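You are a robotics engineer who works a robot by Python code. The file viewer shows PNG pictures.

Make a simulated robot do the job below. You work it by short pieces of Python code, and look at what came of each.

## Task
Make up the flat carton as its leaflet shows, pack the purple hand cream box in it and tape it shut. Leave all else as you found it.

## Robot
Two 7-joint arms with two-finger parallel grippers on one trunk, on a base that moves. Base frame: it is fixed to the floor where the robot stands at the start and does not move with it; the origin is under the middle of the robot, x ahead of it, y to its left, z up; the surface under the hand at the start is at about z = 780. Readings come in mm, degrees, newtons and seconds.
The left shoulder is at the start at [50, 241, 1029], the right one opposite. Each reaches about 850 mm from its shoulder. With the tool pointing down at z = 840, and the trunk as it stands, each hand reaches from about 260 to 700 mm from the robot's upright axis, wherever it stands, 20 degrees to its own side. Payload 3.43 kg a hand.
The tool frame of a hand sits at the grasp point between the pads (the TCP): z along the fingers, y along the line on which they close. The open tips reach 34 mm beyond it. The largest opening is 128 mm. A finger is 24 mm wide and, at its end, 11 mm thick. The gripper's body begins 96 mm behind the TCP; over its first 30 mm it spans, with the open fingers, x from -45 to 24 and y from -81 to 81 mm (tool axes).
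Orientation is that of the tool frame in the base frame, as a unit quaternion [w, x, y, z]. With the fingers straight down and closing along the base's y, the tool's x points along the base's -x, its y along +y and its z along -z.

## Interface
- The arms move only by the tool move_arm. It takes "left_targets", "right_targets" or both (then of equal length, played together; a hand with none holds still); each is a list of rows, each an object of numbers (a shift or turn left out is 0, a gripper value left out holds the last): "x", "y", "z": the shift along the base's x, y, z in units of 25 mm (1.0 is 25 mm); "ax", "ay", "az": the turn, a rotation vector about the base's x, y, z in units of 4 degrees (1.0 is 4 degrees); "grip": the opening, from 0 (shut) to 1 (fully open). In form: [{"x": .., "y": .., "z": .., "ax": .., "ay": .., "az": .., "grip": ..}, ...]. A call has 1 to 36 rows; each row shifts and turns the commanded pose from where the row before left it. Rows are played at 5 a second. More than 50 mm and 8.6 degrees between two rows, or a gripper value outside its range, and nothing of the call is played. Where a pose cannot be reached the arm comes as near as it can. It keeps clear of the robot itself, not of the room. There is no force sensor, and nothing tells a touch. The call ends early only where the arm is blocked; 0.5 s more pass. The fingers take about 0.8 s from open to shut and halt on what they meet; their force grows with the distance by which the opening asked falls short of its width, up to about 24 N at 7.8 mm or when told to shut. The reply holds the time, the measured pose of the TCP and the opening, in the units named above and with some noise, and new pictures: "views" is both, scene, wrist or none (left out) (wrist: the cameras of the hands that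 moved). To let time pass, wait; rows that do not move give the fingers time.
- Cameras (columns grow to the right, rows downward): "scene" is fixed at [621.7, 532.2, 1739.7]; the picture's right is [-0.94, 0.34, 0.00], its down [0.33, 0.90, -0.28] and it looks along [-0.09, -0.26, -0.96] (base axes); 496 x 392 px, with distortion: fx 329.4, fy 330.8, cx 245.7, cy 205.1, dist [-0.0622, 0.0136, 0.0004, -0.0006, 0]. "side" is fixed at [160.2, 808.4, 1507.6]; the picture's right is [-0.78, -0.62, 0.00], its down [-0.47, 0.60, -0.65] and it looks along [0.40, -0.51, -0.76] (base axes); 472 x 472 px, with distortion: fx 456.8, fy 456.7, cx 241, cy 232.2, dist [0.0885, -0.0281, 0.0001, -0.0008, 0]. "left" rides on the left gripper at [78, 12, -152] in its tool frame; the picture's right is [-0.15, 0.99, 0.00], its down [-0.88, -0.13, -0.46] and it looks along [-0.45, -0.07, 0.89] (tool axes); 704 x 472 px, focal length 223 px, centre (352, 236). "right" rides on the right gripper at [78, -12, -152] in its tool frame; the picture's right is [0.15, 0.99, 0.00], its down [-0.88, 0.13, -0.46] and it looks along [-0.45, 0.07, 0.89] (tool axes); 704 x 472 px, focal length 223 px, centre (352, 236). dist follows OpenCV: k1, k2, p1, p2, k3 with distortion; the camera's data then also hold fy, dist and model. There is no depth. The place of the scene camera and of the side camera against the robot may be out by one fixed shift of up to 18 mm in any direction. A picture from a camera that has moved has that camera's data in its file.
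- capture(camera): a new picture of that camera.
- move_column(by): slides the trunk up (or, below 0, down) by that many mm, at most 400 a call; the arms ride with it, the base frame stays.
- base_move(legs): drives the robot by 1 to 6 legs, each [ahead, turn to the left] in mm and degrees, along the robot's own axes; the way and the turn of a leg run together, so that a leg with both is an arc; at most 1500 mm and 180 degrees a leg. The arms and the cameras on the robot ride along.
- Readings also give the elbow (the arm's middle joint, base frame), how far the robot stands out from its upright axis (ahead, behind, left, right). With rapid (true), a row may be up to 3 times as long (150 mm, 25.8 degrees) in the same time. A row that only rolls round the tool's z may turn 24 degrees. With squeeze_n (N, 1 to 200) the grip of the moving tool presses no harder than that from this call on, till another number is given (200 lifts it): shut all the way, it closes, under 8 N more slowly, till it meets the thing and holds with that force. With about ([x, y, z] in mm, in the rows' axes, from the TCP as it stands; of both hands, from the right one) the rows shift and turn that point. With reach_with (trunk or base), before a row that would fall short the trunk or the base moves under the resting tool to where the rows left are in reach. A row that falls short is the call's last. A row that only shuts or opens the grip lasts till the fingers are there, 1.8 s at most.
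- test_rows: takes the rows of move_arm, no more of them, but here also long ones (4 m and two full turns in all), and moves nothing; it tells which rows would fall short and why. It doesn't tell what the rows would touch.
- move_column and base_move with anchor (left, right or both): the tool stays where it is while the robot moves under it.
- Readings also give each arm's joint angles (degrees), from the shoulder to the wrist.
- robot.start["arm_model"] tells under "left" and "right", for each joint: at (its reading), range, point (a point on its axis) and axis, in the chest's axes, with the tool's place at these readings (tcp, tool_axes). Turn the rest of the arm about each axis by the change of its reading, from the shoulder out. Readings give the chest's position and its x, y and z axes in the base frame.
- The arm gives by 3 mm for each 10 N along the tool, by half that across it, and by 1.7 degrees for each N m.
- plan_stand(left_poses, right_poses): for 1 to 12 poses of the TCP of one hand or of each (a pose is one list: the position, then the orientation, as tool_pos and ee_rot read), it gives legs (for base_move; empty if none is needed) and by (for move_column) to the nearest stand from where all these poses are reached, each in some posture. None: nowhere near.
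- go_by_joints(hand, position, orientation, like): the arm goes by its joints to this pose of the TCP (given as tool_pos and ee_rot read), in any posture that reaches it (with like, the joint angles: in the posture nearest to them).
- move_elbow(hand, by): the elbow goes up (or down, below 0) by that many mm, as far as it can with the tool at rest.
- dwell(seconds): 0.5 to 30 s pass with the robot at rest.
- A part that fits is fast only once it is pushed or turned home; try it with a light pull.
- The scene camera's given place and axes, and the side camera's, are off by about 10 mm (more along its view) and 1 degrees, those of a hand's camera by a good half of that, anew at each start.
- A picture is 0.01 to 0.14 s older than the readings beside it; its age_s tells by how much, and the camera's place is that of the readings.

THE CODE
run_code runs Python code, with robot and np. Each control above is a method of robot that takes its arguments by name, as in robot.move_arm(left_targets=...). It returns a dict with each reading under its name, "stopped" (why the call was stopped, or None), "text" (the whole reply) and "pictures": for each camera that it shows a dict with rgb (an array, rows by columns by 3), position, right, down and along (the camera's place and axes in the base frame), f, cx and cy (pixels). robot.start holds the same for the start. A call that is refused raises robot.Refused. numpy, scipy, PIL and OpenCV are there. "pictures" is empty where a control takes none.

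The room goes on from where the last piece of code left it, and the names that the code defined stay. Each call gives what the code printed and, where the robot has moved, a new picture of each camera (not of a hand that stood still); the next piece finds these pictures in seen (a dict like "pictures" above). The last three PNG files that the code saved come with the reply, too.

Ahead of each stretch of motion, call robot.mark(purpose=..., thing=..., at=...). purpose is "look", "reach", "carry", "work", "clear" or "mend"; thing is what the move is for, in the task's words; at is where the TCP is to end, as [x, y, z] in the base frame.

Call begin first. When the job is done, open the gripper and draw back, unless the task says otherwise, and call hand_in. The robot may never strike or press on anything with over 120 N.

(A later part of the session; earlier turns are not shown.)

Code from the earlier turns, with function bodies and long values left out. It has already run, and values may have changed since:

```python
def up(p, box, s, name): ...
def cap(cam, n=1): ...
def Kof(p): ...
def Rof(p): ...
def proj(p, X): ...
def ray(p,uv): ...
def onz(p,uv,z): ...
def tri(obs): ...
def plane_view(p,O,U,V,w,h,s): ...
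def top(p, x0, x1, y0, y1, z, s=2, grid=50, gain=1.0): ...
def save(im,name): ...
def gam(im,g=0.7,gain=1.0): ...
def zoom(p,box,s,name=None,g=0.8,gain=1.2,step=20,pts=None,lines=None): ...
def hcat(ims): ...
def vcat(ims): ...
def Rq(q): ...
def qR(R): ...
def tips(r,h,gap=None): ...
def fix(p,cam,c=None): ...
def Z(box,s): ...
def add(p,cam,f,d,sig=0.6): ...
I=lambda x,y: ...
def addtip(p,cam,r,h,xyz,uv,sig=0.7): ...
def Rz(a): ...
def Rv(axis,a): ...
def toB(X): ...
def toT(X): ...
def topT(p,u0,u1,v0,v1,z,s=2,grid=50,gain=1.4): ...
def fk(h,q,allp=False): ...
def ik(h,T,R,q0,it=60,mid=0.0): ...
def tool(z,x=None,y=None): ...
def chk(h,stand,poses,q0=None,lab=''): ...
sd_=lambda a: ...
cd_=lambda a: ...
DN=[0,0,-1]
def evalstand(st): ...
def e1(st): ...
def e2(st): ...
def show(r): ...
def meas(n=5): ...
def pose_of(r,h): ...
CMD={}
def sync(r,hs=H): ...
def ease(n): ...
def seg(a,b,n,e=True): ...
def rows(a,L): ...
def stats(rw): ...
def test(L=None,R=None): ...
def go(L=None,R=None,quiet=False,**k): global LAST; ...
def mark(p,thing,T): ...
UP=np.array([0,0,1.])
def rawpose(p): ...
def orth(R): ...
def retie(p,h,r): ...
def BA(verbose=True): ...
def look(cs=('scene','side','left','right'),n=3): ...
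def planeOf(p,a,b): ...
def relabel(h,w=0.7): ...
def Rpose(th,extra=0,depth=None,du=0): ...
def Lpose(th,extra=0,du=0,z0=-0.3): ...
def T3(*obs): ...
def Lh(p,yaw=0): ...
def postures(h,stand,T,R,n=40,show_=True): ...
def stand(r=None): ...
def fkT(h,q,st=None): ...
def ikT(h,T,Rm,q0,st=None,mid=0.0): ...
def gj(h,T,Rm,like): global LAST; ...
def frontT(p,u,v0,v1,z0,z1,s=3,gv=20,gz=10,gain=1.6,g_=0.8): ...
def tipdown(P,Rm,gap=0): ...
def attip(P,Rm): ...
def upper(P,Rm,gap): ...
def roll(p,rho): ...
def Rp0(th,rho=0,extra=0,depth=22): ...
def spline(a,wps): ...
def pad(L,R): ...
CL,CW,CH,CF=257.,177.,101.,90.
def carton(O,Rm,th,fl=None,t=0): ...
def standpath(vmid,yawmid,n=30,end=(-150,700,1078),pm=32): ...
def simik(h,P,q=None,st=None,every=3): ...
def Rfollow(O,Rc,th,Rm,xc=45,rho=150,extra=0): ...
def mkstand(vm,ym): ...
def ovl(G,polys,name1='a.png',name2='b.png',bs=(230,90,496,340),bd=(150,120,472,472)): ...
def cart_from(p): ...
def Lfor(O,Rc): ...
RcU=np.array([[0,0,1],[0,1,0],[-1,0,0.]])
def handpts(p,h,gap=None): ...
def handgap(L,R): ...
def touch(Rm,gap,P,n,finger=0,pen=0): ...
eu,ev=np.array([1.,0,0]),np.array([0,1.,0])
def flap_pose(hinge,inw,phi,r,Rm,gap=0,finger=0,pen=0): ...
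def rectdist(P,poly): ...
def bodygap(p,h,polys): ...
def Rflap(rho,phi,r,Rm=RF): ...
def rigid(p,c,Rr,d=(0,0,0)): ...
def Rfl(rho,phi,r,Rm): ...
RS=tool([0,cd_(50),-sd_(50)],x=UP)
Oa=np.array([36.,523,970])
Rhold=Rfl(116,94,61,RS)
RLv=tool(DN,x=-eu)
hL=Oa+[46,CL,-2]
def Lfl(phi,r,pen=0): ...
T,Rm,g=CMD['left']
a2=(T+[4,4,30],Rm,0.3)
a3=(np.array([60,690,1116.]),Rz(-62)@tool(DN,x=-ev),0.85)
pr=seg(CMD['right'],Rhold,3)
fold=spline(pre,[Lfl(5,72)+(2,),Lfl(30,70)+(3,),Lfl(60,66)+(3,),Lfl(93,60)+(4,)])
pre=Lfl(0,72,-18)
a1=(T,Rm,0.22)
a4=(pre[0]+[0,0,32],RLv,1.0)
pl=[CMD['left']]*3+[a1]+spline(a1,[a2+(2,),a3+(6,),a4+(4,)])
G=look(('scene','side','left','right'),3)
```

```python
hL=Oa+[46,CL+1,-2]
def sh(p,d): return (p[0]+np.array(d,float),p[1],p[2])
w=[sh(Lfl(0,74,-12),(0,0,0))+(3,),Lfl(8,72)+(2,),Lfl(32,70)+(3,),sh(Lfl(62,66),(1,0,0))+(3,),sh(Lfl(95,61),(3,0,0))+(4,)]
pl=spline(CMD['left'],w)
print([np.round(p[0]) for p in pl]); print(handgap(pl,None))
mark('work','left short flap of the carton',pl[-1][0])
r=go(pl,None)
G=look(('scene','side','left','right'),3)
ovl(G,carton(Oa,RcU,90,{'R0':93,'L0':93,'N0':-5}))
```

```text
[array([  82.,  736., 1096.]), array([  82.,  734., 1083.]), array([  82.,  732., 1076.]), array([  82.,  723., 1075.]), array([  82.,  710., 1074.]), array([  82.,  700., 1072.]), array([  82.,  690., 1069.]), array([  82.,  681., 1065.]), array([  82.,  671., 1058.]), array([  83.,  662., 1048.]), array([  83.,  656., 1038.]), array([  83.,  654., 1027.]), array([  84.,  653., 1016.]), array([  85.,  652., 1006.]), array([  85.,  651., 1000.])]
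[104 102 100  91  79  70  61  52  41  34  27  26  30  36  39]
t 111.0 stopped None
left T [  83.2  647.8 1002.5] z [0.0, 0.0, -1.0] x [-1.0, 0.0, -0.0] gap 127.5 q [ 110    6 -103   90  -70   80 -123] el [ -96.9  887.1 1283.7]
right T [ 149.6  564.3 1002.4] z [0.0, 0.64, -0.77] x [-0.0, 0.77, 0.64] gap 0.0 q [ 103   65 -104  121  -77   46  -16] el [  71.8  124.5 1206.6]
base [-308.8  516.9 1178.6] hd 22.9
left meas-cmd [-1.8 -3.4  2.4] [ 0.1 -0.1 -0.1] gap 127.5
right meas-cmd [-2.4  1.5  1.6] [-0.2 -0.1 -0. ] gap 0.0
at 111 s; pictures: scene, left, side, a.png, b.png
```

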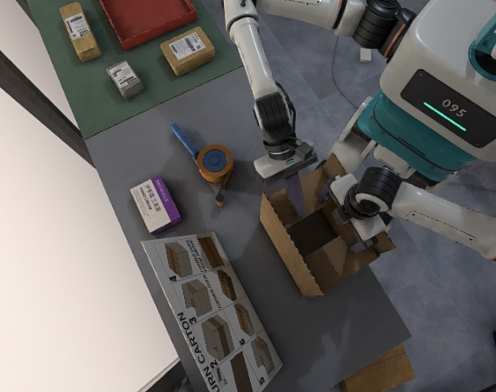

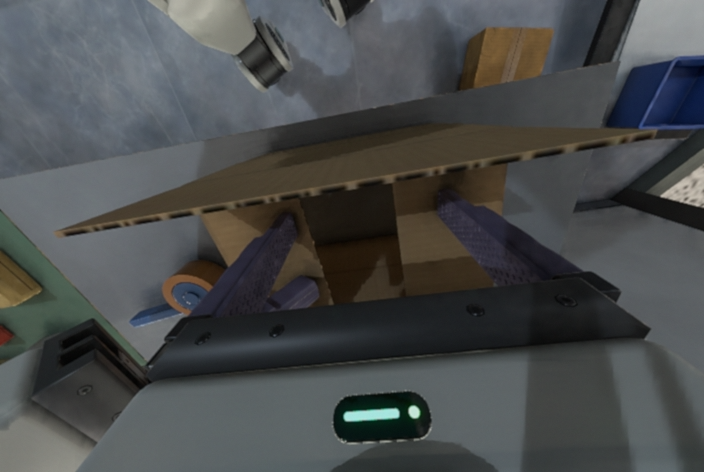

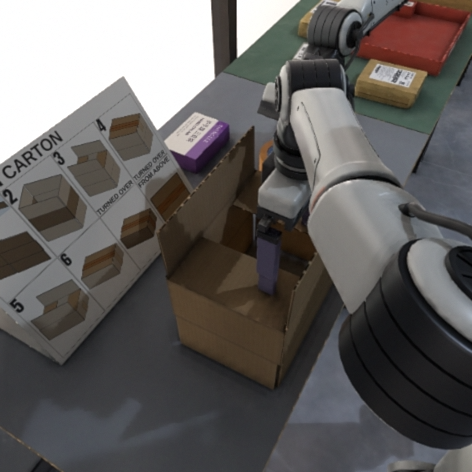

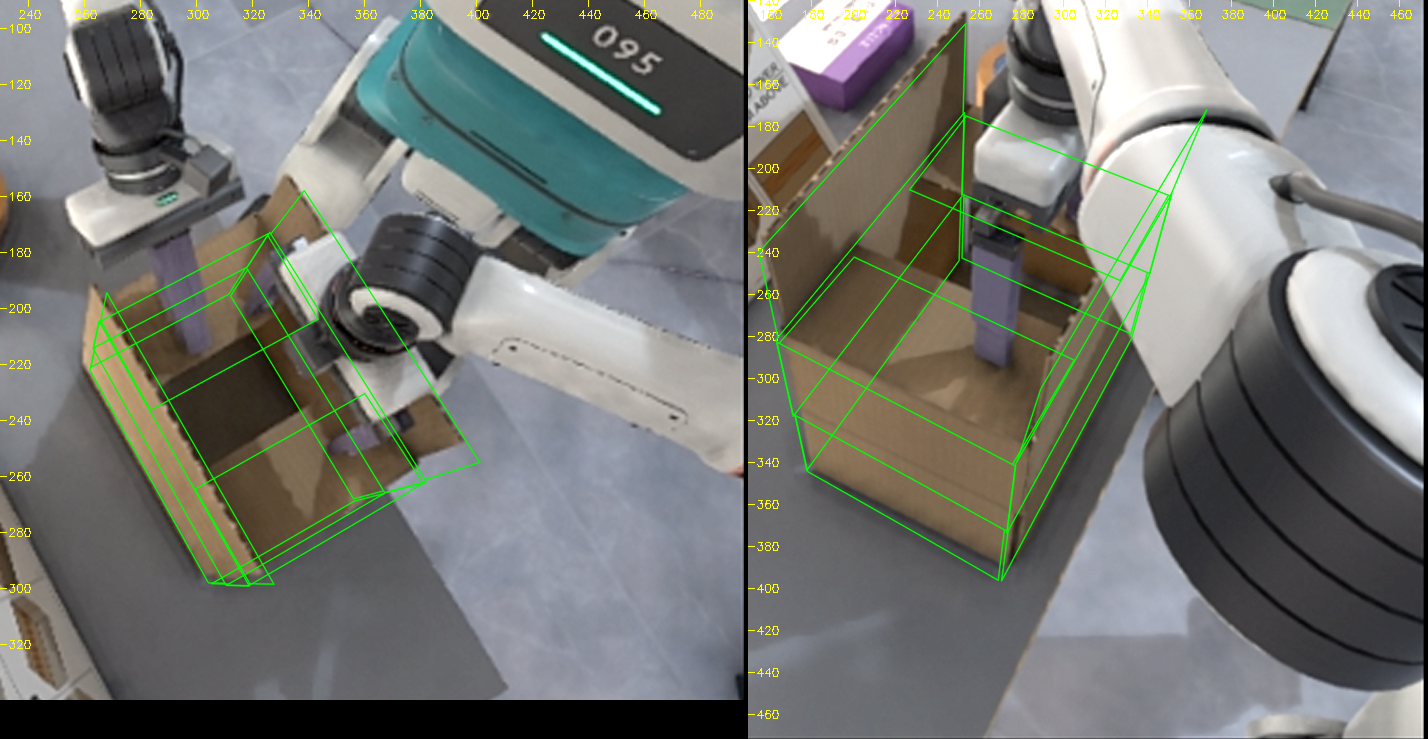

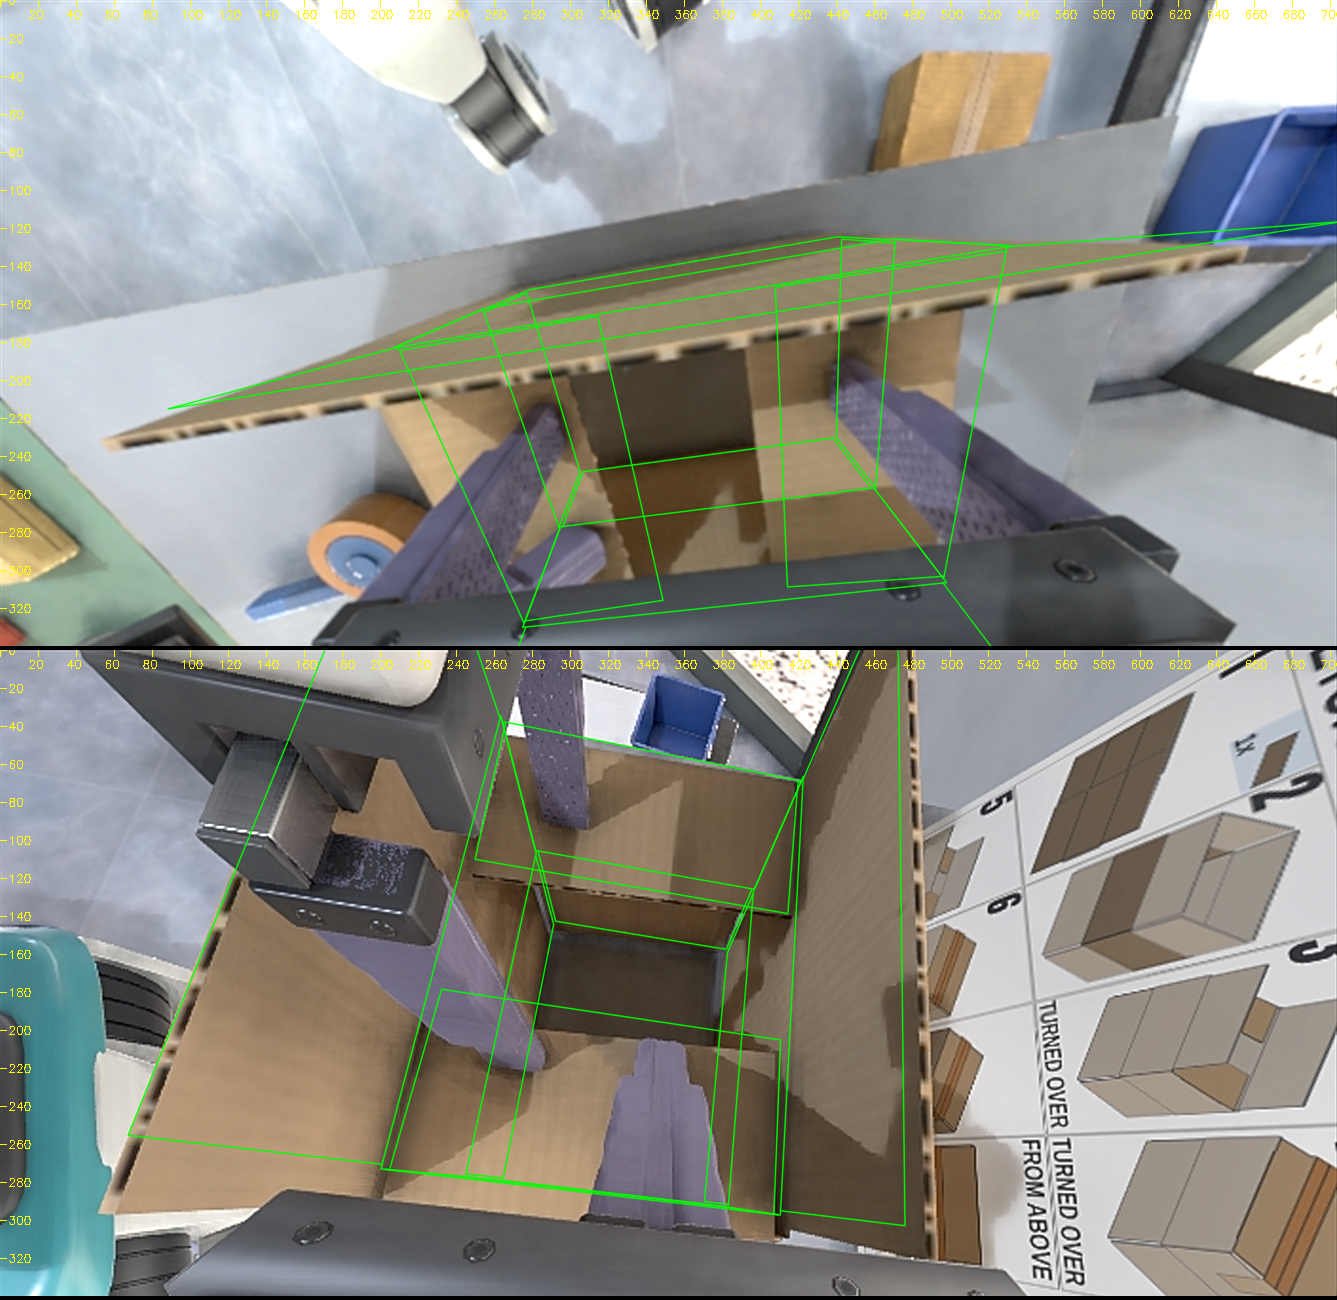

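```python
G=look(('scene','side','left','right'),6)
save(hcat([zoom(G['side'],(140,110,340,410),3.6,gain=1.8),zoom(G['scene'],(250,140,410,310),5,gain=1.8)]),'a.png')
save(zoom(G['left'],(30,100,690,330),2.3,gain=1.8),'b.png')
save(zoom(G['right'],(40,0,520,330),3,gain=1.4),'c.png')
```

```text
at 111 s; pictures: a.png, b.png, c.png
```

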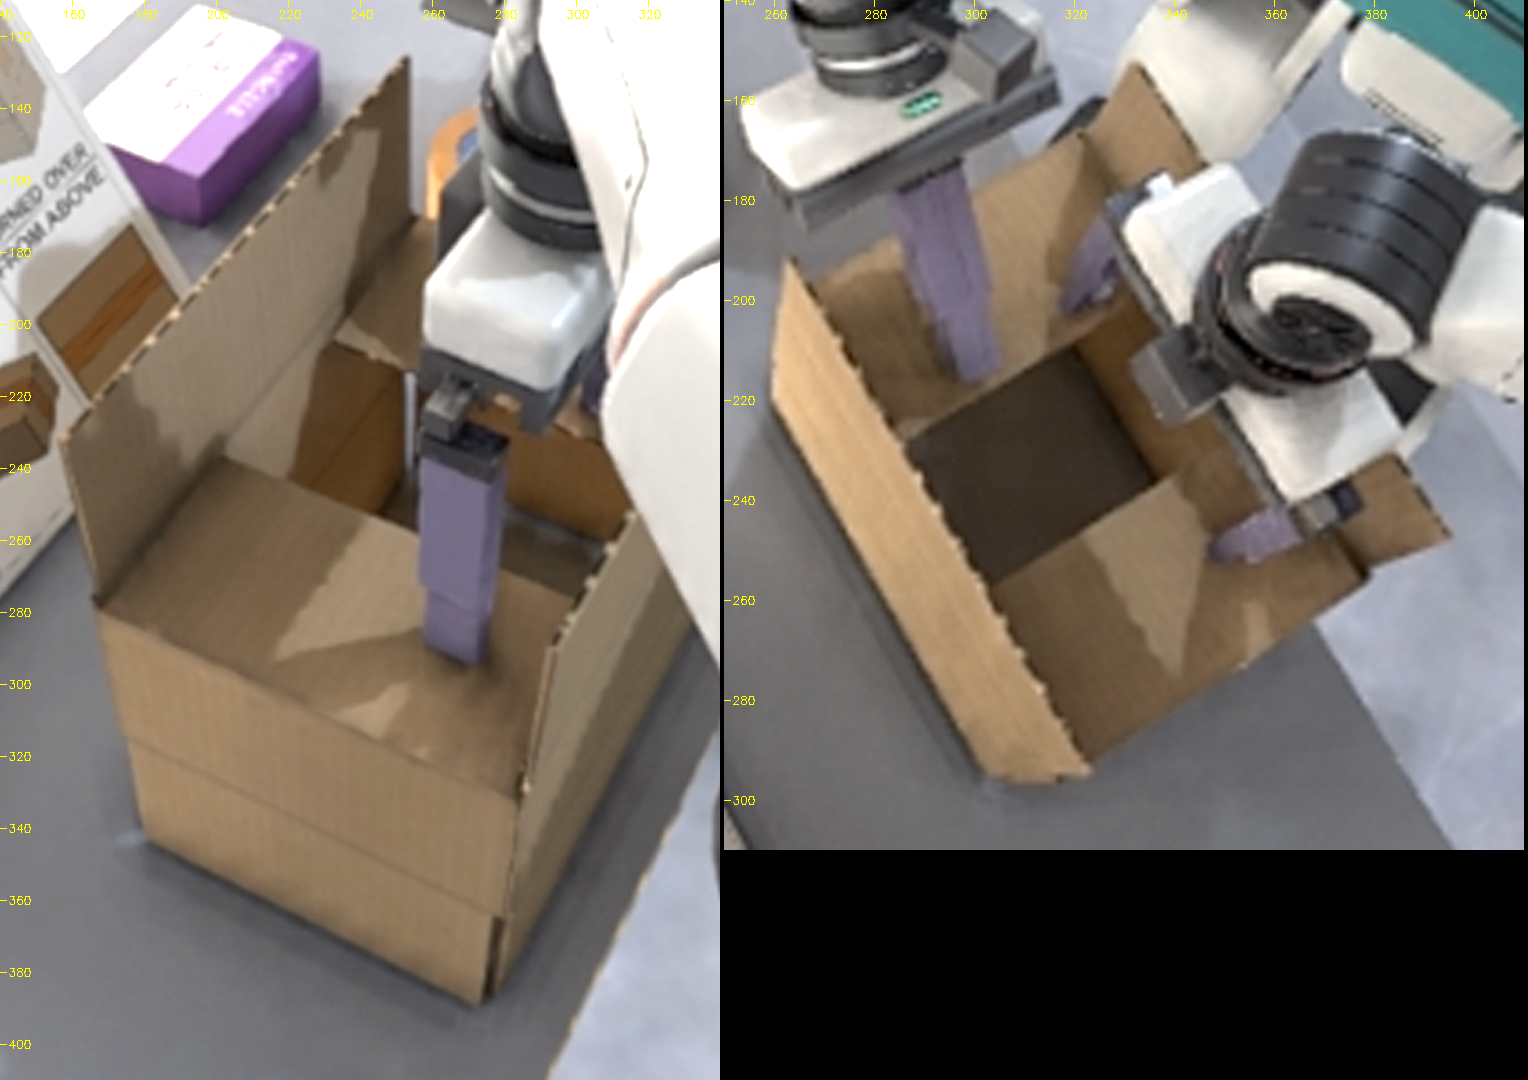

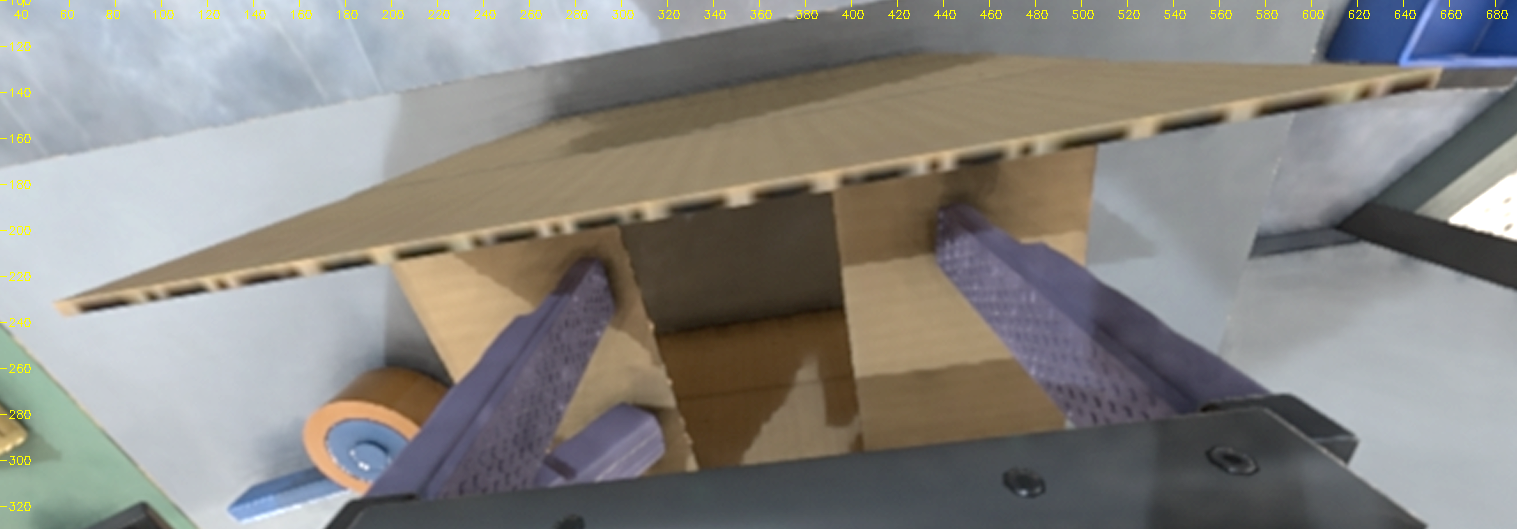

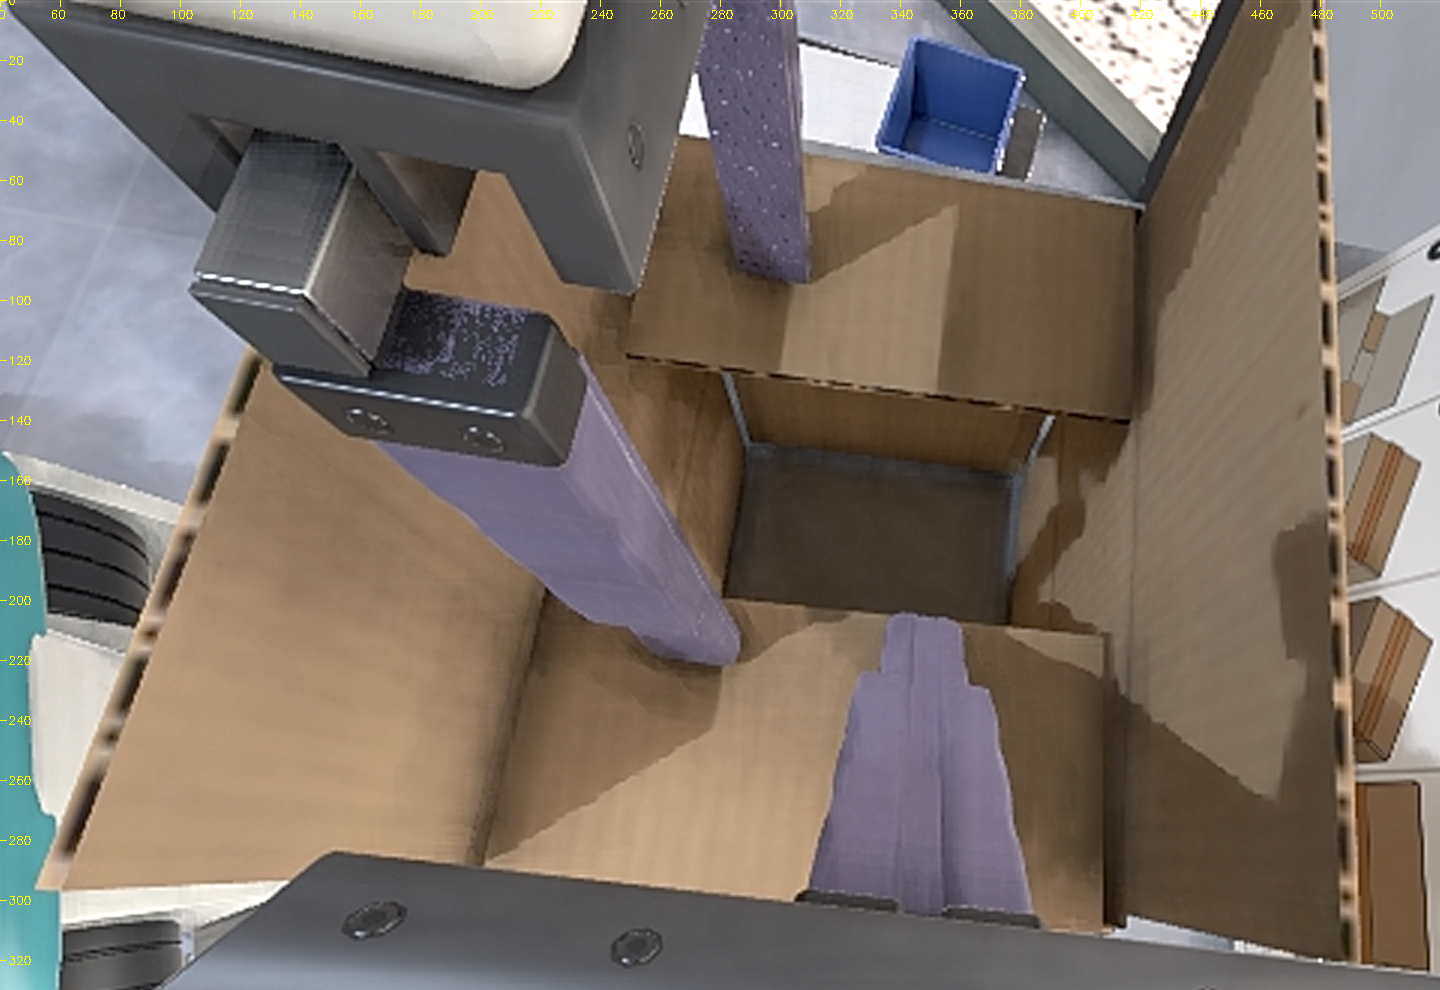

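```python
sd=lambda x,y:(G['side'],(140+x/3.6,110+y/3.6))
sc=lambda x,y:(G['scene'],(250+(x-724)/5,140+y/5))
lf=lambda x,y:(G['left'],(30+x/2.3,100+y/2.3))
rt=lambda x,y:(G['right'],(40+x/3,y/3))
P={}
P['far flap top right']=T3(sd(405,58),sc(792,259),rt(1350,962))
P['far flap top left']=T3(sd(62,440),sc(1091,773))
P['near flap top right']=T3(sc(1141,63),lf(64,307),rt(50,888))
P['near flap top left']=T3(sd(555,650),sc(1451,536),lf(1437,76))
P['far left hinge']=T3(sd(97,600),rt(1141,207))
P['near left hinge']=T3(sd(522,795),sc(1368,572))
P['near right hinge']=T3(sc(1080,135),rt(478,872))
P['far right hinge']=T3(sd(414,217),rt(1120,920))
P['L flap far tip']=T3(sd(220,456),rt(1130,421))
P['R flap far tip']=T3(sd(332,340),rt(1104,635))
for k,v in P.items(): print(k,np.round(v,1))
print(toT(onz(G['side'],sd(146,842)[1],781)),toT(onz(G['side'],sd(499,995)[1],780)),toT(onz(G['side'],sd(483,1003)[1],783)))
```

```text
Traceback (most recent call last):
  File "code79", line 16, in <module>
    for k,v in P.items(): print(k,np.round(v,1))
                                  ~~~~~~~~^^^^^
ValueError: setting an array element with a sequence. The requested array has an inhomogeneous shape after 2 dimensions. The detected shape was (2, 3) + inhomogeneous part.
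at 111 s; pictures: none, as the robot has not moved
```

```python
for k,v in P.items(): print(k,np.round(v[0],1),np.round(v[1],1))
print(toT(onz(G['side'],sd(146,842)[1],781)),toT(onz(G['side'],sd(499,995)[1],780)),toT(onz(G['side'],sd(483,1003)[1],783)))
```

```text
far flap top right [ 221.1  516.6 1061.7] [[ 0.1 -0.1]
 [ 0.2  0.4]
 [ 0.4  1.7]]
far flap top left [ 219.1  767.2 1061.2] [[ 0.1 -0. ]
 [-0.   0.1]]
near flap top right [  33.4  508.9 1062.9] [[-0.2 -0. ]
 [-0.3 -0.4]
 [-0.5 -0.8]]
near flap top left [  30.9  758.8 1062.1] [[ 0.5 -0.4]
 [ 0.2  0.4]
 [-2.3  0.8]]
far left hinge [212.6 772.4 972.9] [[ 0.6  0.4]
 [ 0.9 -0.3]]
near left hinge [ 33.3 761.7 969. ] [[ 0.6 -0.2]
 [-0.1  0.3]]
near right hinge [ 50.  510.2 994.1] [[-0.2  0.5]
 [-2.2  0.8]]
far right hinge [216.3 515.1 971.2] [[-0.6 -0.4]
 [-1.5 -0. ]]
L flap far tip [214.4 684.2 967.9] [[ 0.4  0.2]
 [ 0.7 -0.1]]
R flap far tip [208.5 602.8 968.8] [[-0.  -0. ]
 [-0.1  0. ]]
[209.9 777.  781. ] [ 32.  757.8 780. ] [ 36.1 765.7 783. ]
at 111 s; pictures: none, as the robot has not moved
```

```python
Oa=np.array([36.,506,971.]); 
RFa=Rz(20)@tool([0,cd_(50),-sd_(50)],x=UP)
print(np.round(RFa,2))
hF=np.array([215.5,585,971.])
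def Ffl(phi,r,pen=0,Rm=RFa): return flap_pose(hF,-eu,phi,r,Rm,0,0,pen)
T,Rm,g=CMD['right']
w=[(T+[6,-22,45],Rm,0)+(3,),(np.array([205,535,1112.]),Rz(10)@Rm,0,4),(Ffl(-3,70,-14)[0]+[3,-12,20],RFa,0,3),Ffl(0,70,-4)+(3,)]
pr=spline(CMD['right'],w)
fold=spline(pr[-1],[Ffl(28,71)+(4,),Ffl(60,72)+(3,),Ffl(90,72)+(4,)])
polys=carton(Oa,RcU,92.6,{'R0':93,'L0':93,'N0':-3,'F0':-3})
farflap=polys[7]; print(np.round(farflap))
for p in pr: 
    Pn,nf=handpts(p,'right'); print(np.round(p[0]),round(rectdist(Pn[:nf],farflap).min()),round(rectdist(Pn[nf:],farflap).min()))
print([np.round(p[0]) for p in fold]); print(handgap(None,pr+fold)); print(test(None,pr+fold))
def Lhold(vL,pitch,yaw,gap,u=125.5,z=974.5):
    Rm=Rz(yaw)@tool([cd_(pitch),0,-sd_(pitch)],x=DN)
    e=Rm@np.array([11.5,0,34.]); return (np.array([u,vL,z])-e,Rm,gap/128)
for vL in (560,600,640):
  for pitch,yaw in ((35,-18),(40,-18),(45,-20)):
    p=Lhold(vL,pitch,yaw,64); up=(CMD['left'][0]+[0,0,110],CMD['left'][1],0.5)
    print(vL,pitch,yaw,end=' '); test(seg(CMD['left'],up,3)+seg(up,sh(p,(-100,0,80)),10)+seg(sh(p,(-100,0,80)),p,5),None)
```

```text
[[-0.3  0.9 -0.2]
 [ 0.7  0.3  0.6]
 [ 0.6  0.  -0.8]]
[[ 215.  769.  971.]
 [ 220.  769. 1061.]
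 [ 220.  516. 1061.]
 [ 215.  516.  971.]]
[ 153.  556. 1012.] 46 34
[ 155.  547. 1029.] 45 52
[ 158.  541. 1046.] 43 69
[ 165.  538. 1065.] 38 85
[ 176.  537. 1087.] 33 101
[ 190.  535. 1105.] 23 115
[ 205.  535. 1112.] 19 122
[ 225.  538. 1107.] 12 118
[ 248.  546. 1096.] 15 111
[ 259.  552. 1085.] 20 102
[ 255.  557. 1078.] 16 92
[ 247.  562. 1071.] 8 83
[ 242.  564. 1067.] 3 77
[array([ 234.,  564., 1067.]), array([ 224.,  564., 1066.]), array([ 212.,  564., 1066.]), array([ 200.,  564., 1065.]), array([ 188.,  564., 1061.]), array([ 176.,  564., 1053.]), array([ 167.,  564., 1044.]), array([ 161.,  564., 1034.]), array([ 157.,  564., 1023.]), array([ 153.,  564., 1014.]), array([ 151.,  564., 1007.])]
[ 41  45  44  37  39  48  60  79 101 113 106  96  90  86  79  67  56  47  40  38  41  40  36  34]
right 24 max 26 mm 4.2 deg
every row is in reach
True
560 35 -18 left 18 max 45 mm 7.1 deg
left hand would fall short: row 12, 13 (row 12: the arm would meet the robot's body; short by 5.0 mm and 2.0 degrees; another posture of the arm reaches the last pose; with reach_with the robot looks for a place from which the rows are in reach)
560 40 -18 left 18 max 45 mm 6.6 deg
left hand would fall short: row 13 (row 13: the arm would meet the robot's body; short by 5.0 mm and 2.0 degrees; another posture of the arm reaches the last pose; with reach_with the robot looks for a place from which the rows are in reach)
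560 45 -20 left 18 max 45 mm 6.1 deg
every row is in reach
600 35 -18 left 18 max 45 mm 7.1 deg
left hand would fall short: row 13 (row 13: joint 4 at its end (1 is at the shoulder); short by 6.0 mm and 3.0 degrees; another posture of the arm reaches the last pose; with reach_with the robot looks for a place from which the rows are in reach)
600 40 -18 left 18 max 45 mm 6.6 deg
every row is in reach
600 45 -20 left 18 max 45 mm 6.1 deg
every row is in reach
640 35 -18 left 18 max 45 mm 7.1 deg
left hand would fall short: row 12, 13 (row 12: joint 4 at its end (1 is at the shoulder); short by 7.0 mm and 4.0 degrees; another posture of the arm reaches the last pose; with reach_with the robot looks for a place from which the rows are in reach)
640 40 -18 left 18 max 45 mm 6.6 deg
left hand would fall short: row 13 (row 13: joint 4 at its end (1 is at the shoulder); short by 6.0 mm and 3.0 degrees; another posture of the arm reaches the last pose; with reach_with the robot looks for a place from which the rows are in reach)
640 45 -20 left 18 max 45 mm 6.1 deg
every row is in reach
at 111 s; pictures: scene, side
```

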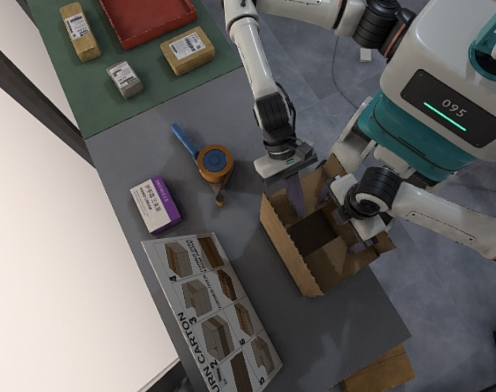

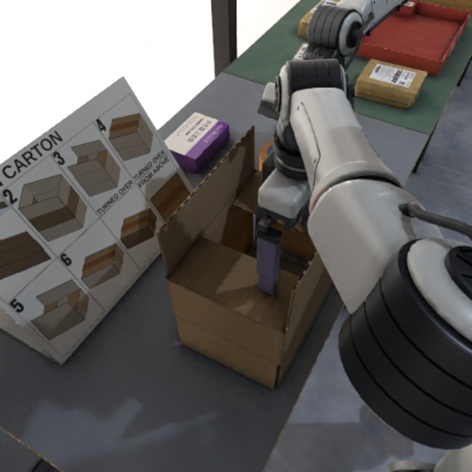

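```python
w=[(T+[5,-22,45],Rm,0)+(3,),(np.array([205,535,1116.]),Rz(10)@Rm,0,4),(Ffl(-3,70,-14)[0]+[4,-12,22],RFa,0,3),Ffl(-2,70,-5)+(3,)]
pr=spline(CMD['right'],w)
fold=spline(pr[-1],[Ffl(28,71)+(4,),Ffl(60,72)+(3,),Ffl(91,72)+(4,)])
mark('reach','far long flap of the carton',pr[-1][0])
r=go(None,pr,quiet=True)
mark('work','far long flap of the carton',fold[-1][0])
r=go(None,fold)
G=look(('scene','side','left','right'),3)
ovl(G,carton(Oa,RcU,92.6,{'R0':93,'L0':93,'N0':-3,'F0':90}))
```

```text
left meas-cmd [-1.5 -3.1  2.5] [-0.2 -0.1 -0.1] gap 127.5
right meas-cmd [-0.8 -1.5  0.1] [-0.1 -0.3  0. ] gap 0.0
t 116.8 stopped None
left T [  82.3  648.8 1002. ] z [0.0, 0.0, -1.0] x [-1.0, 0.0, 0.0] gap 127.7 q [ 111    6 -104   90  -69   79 -124] el [ -94.4  886.5 1285.7]
right T [ 149.5  565.4 1009.5] z [-0.21, 0.61, -0.77] x [-0.27, 0.72, 0.64] gap 0.0 q [ 100   60 -100  109  -58   57  -48] el [  86.8  143.2 1204.3]
base [-308.7  516.9 1180. ] hd 22.9
left meas-cmd [-2.7 -2.3  1.9] [ 0.   0.  -0.2] gap 127.7
right meas-cmd [-1.3  0.9  3.1] [ 0.2 -0.7 -0.1] gap 0.0
at 117 s; pictures: scene, right, side, a.png, b.png
```

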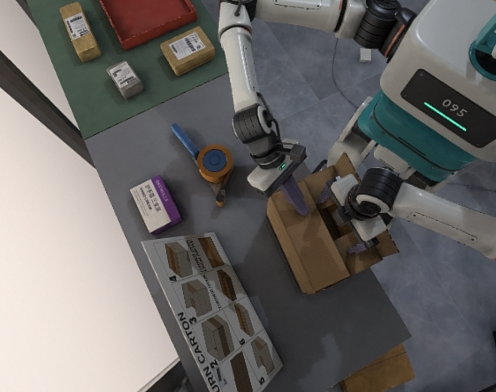

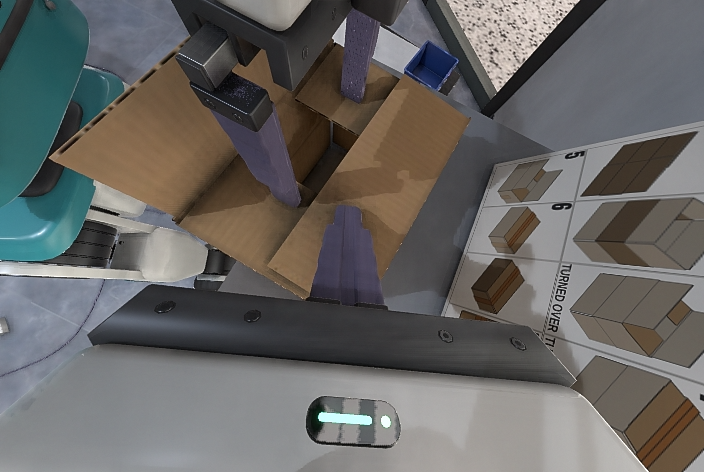

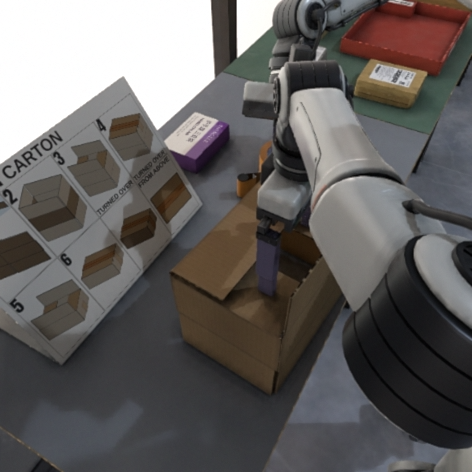

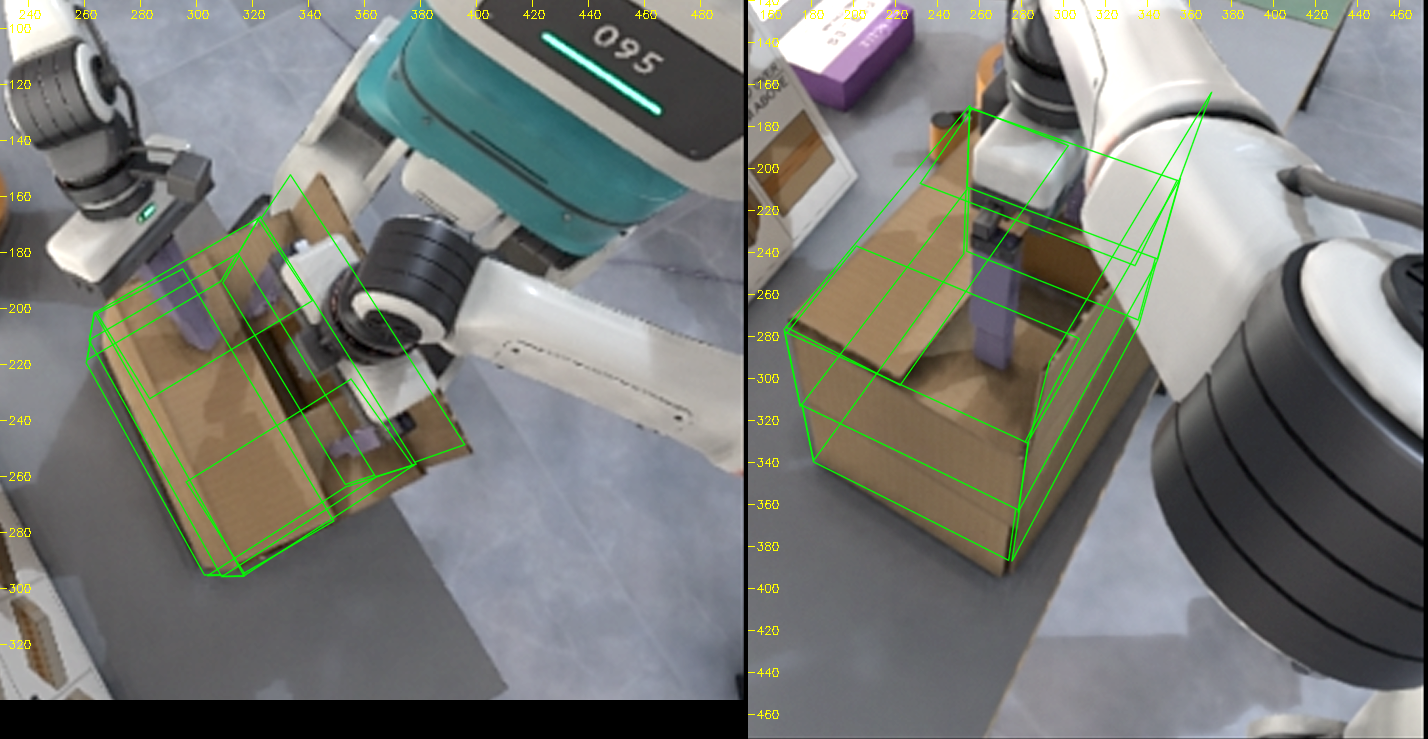

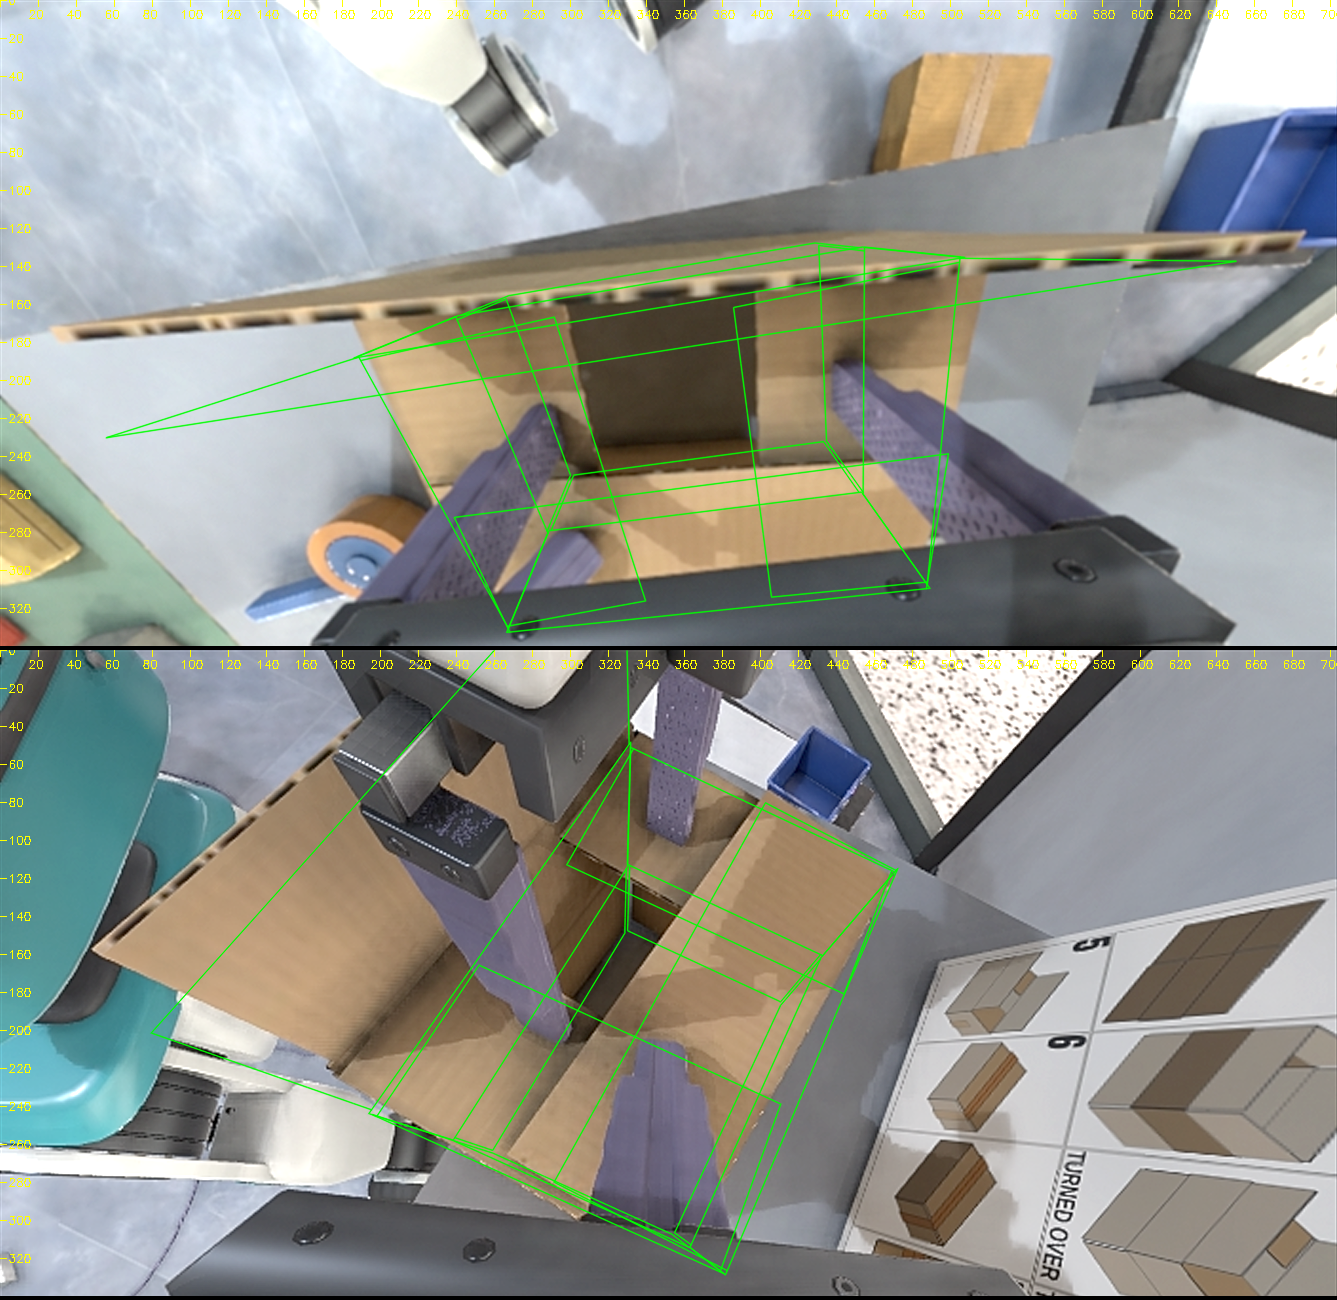

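```python
G=look(('scene','side','left','right'),6)
save(hcat([zoom(G['side'],(140,140,380,410),4,gain=1.8),zoom(G['scene'],(250,140,410,310),5,gain=1.8)]),'a.png')
save(zoom(G['left'],(10,100,700,330),2.2,gain=1.8),'b.png')
save(zoom(G['right'],(40,20,520,330),3,gain=1.4),'c.png')
```

```text
at 117 s; pictures: a.png, b.png, c.png
```

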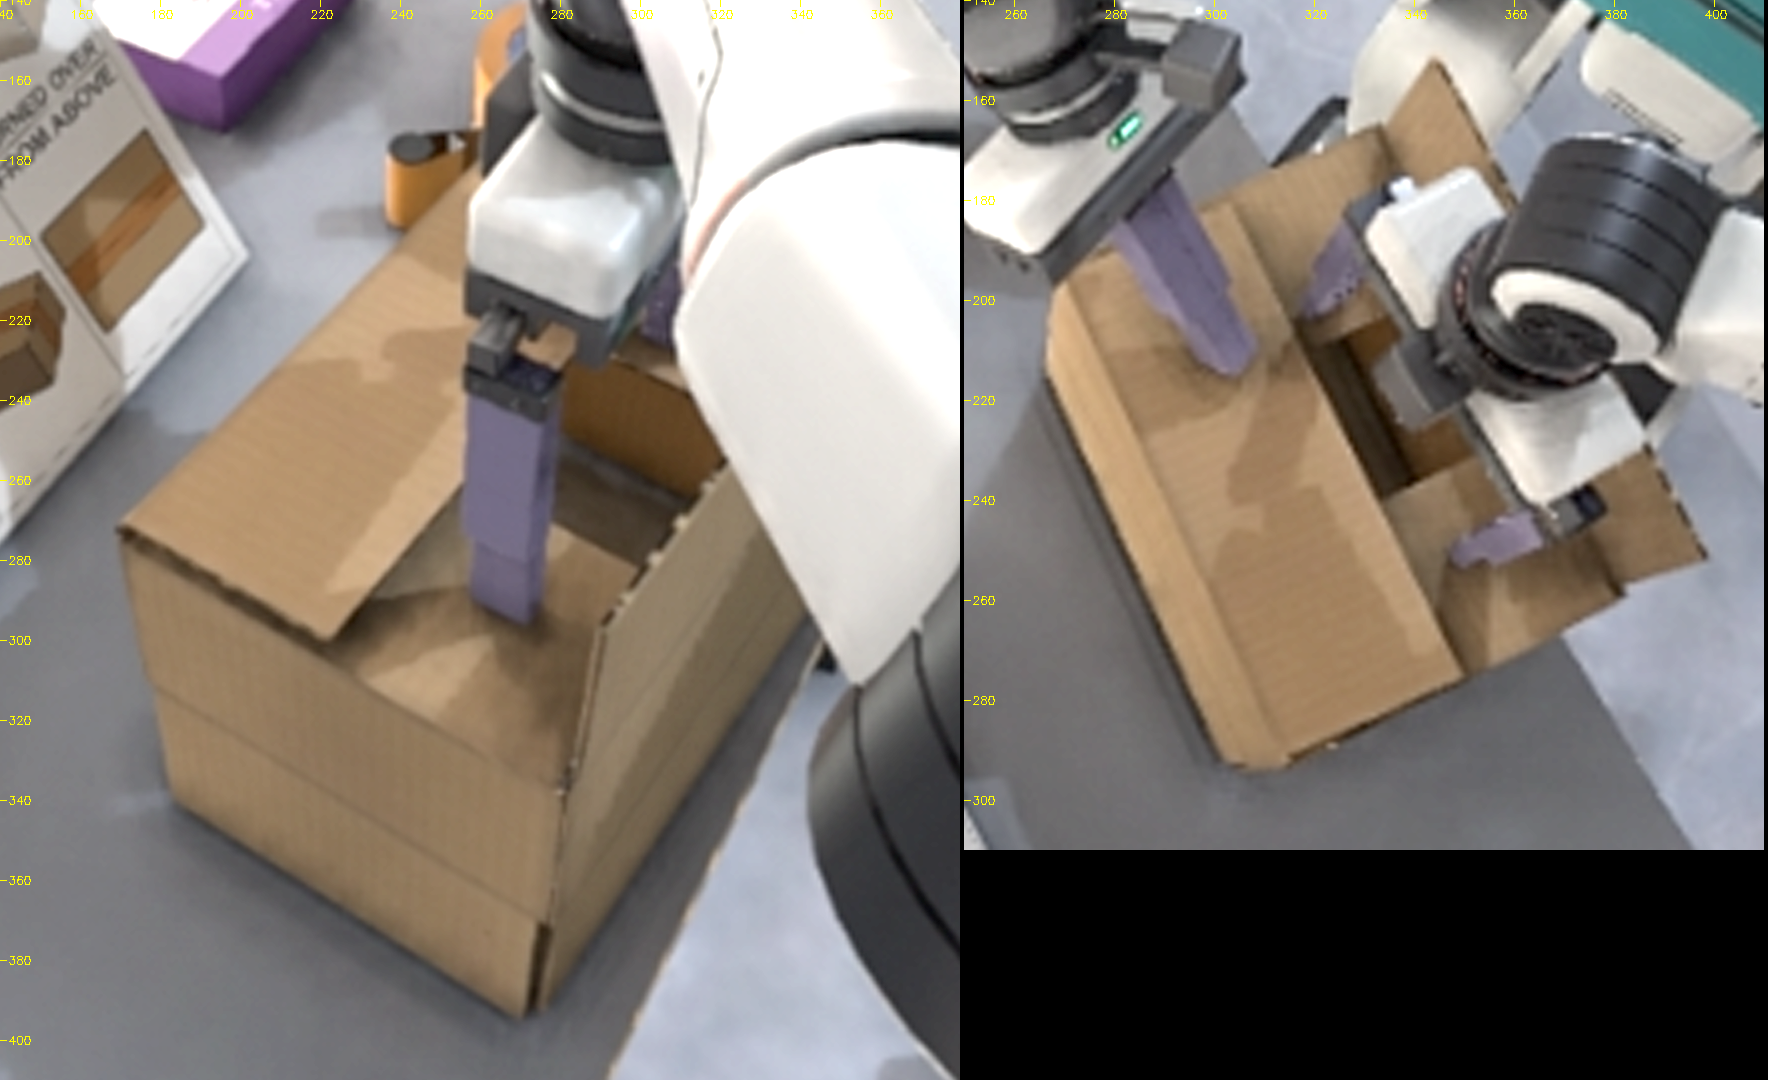

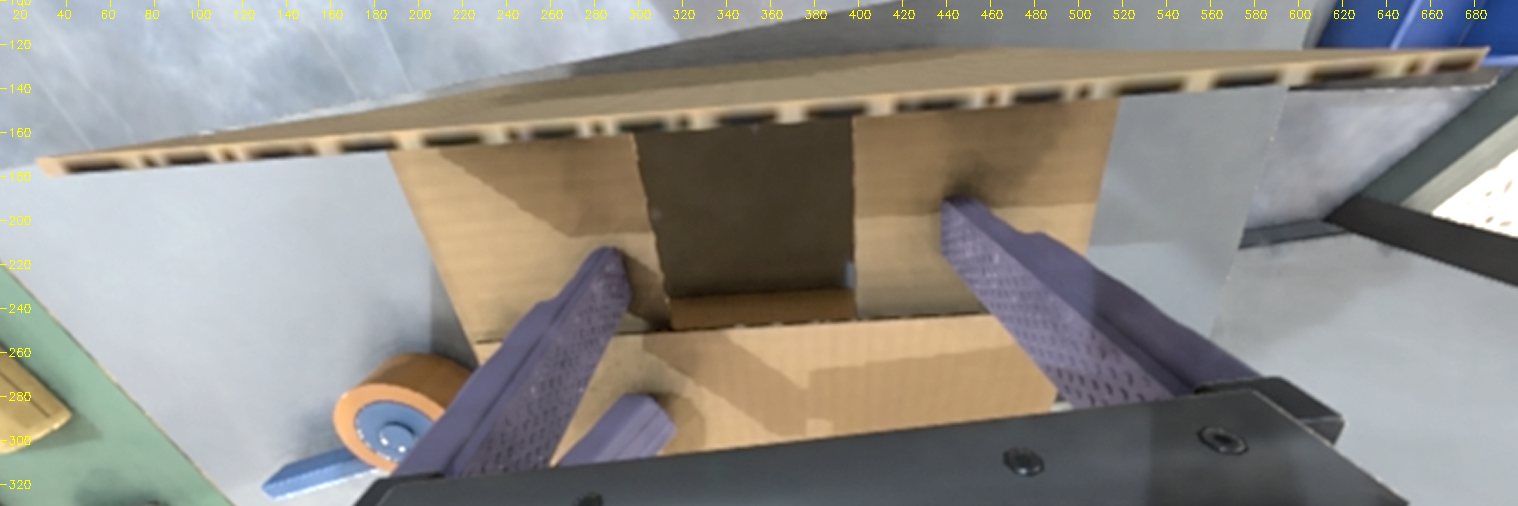

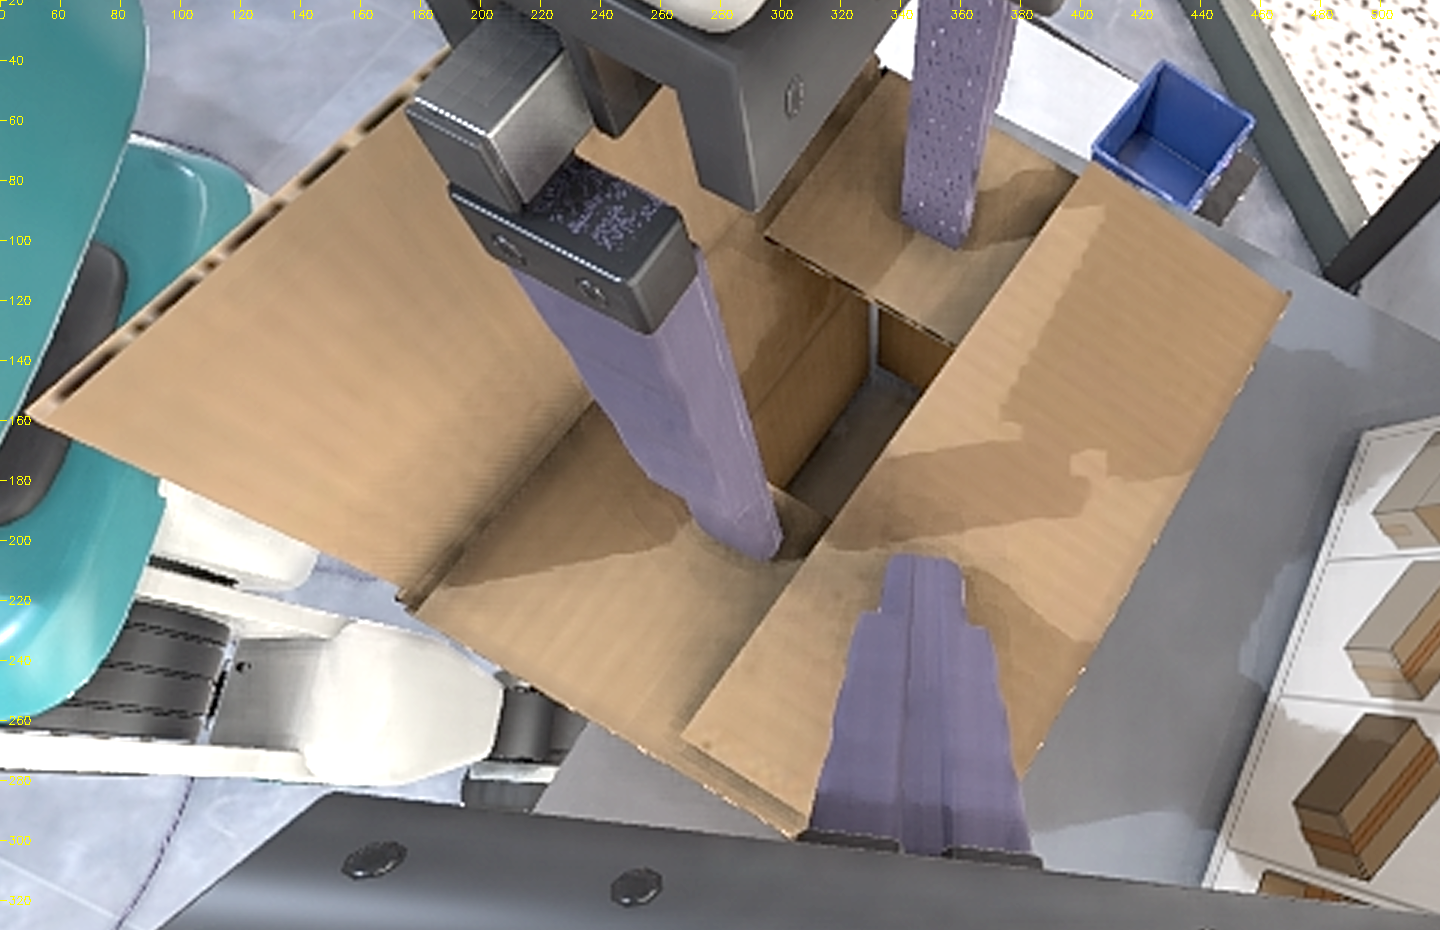

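```python
sd=lambda x,y:(G['side'],(140+x/4,140+y/4))
sc=lambda x,y:(G['scene'],(250+(x-964)/5,140+y/5))
lf=lambda x,y:(G['left'],(10+x/2.2,100+y/2.2))
rt=lambda x,y:(G['right'],(40+x/3,20+y/3))
P={}
P['near flap top right']=T3(sc(1438,60),lf(44,166),rt(32,410))
P['near flap top left']=T3(sd(602,624),sc(1708,557),lf(1485,53))
P['far flap tip left']=T3(sd(331,635),sc(1465,677),rt(1090,160))
P['far flap tip right']=T3(sc(1233,207),lf(476,343),rt(683,737))
P['far left hinge']=T3(sd(119,525),rt(1290,293))
P['near right hinge']=T3(sc(1383,126),rt(400,598))
P['near left hinge']=T3(sd(560,795),sc(1625,590),rt(879,65))
for k,v in P.items(): print(k,np.round(v[0],1),np.abs(v[1]).max().round(1))
for q,z in ((sd(172,797),780),(sd(543,1010),780),(sd(812,615),780),(sc(1225,762),780),(sc(1047,375),780)): print(toT(onz(q[0],q[1],z)))
```

```text
near flap top right [   7.8  520.1 1062.6] 2.6
near flap top left [  29.7  768.9 1063. ] 5.1
far flap tip left [124.  768.  980.1] 0.9
far flap tip right [101.5 517.5 977.5] 1.0
far left hinge [214.2 763.3 973.7] 1.1
near right hinge [  8.5 515.7 971.5] 1.1
near left hinge [ 32.4 773.9 969.8] 2.0
[211.7 767.5 780. ]
[ 31.5 768.8 780. ]
[  8.  542.5 780. ]
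[212.5 761.6 780. ]
[192.  512.5 780. ]
at 117 s; pictures: none, as the robot has not moved
```

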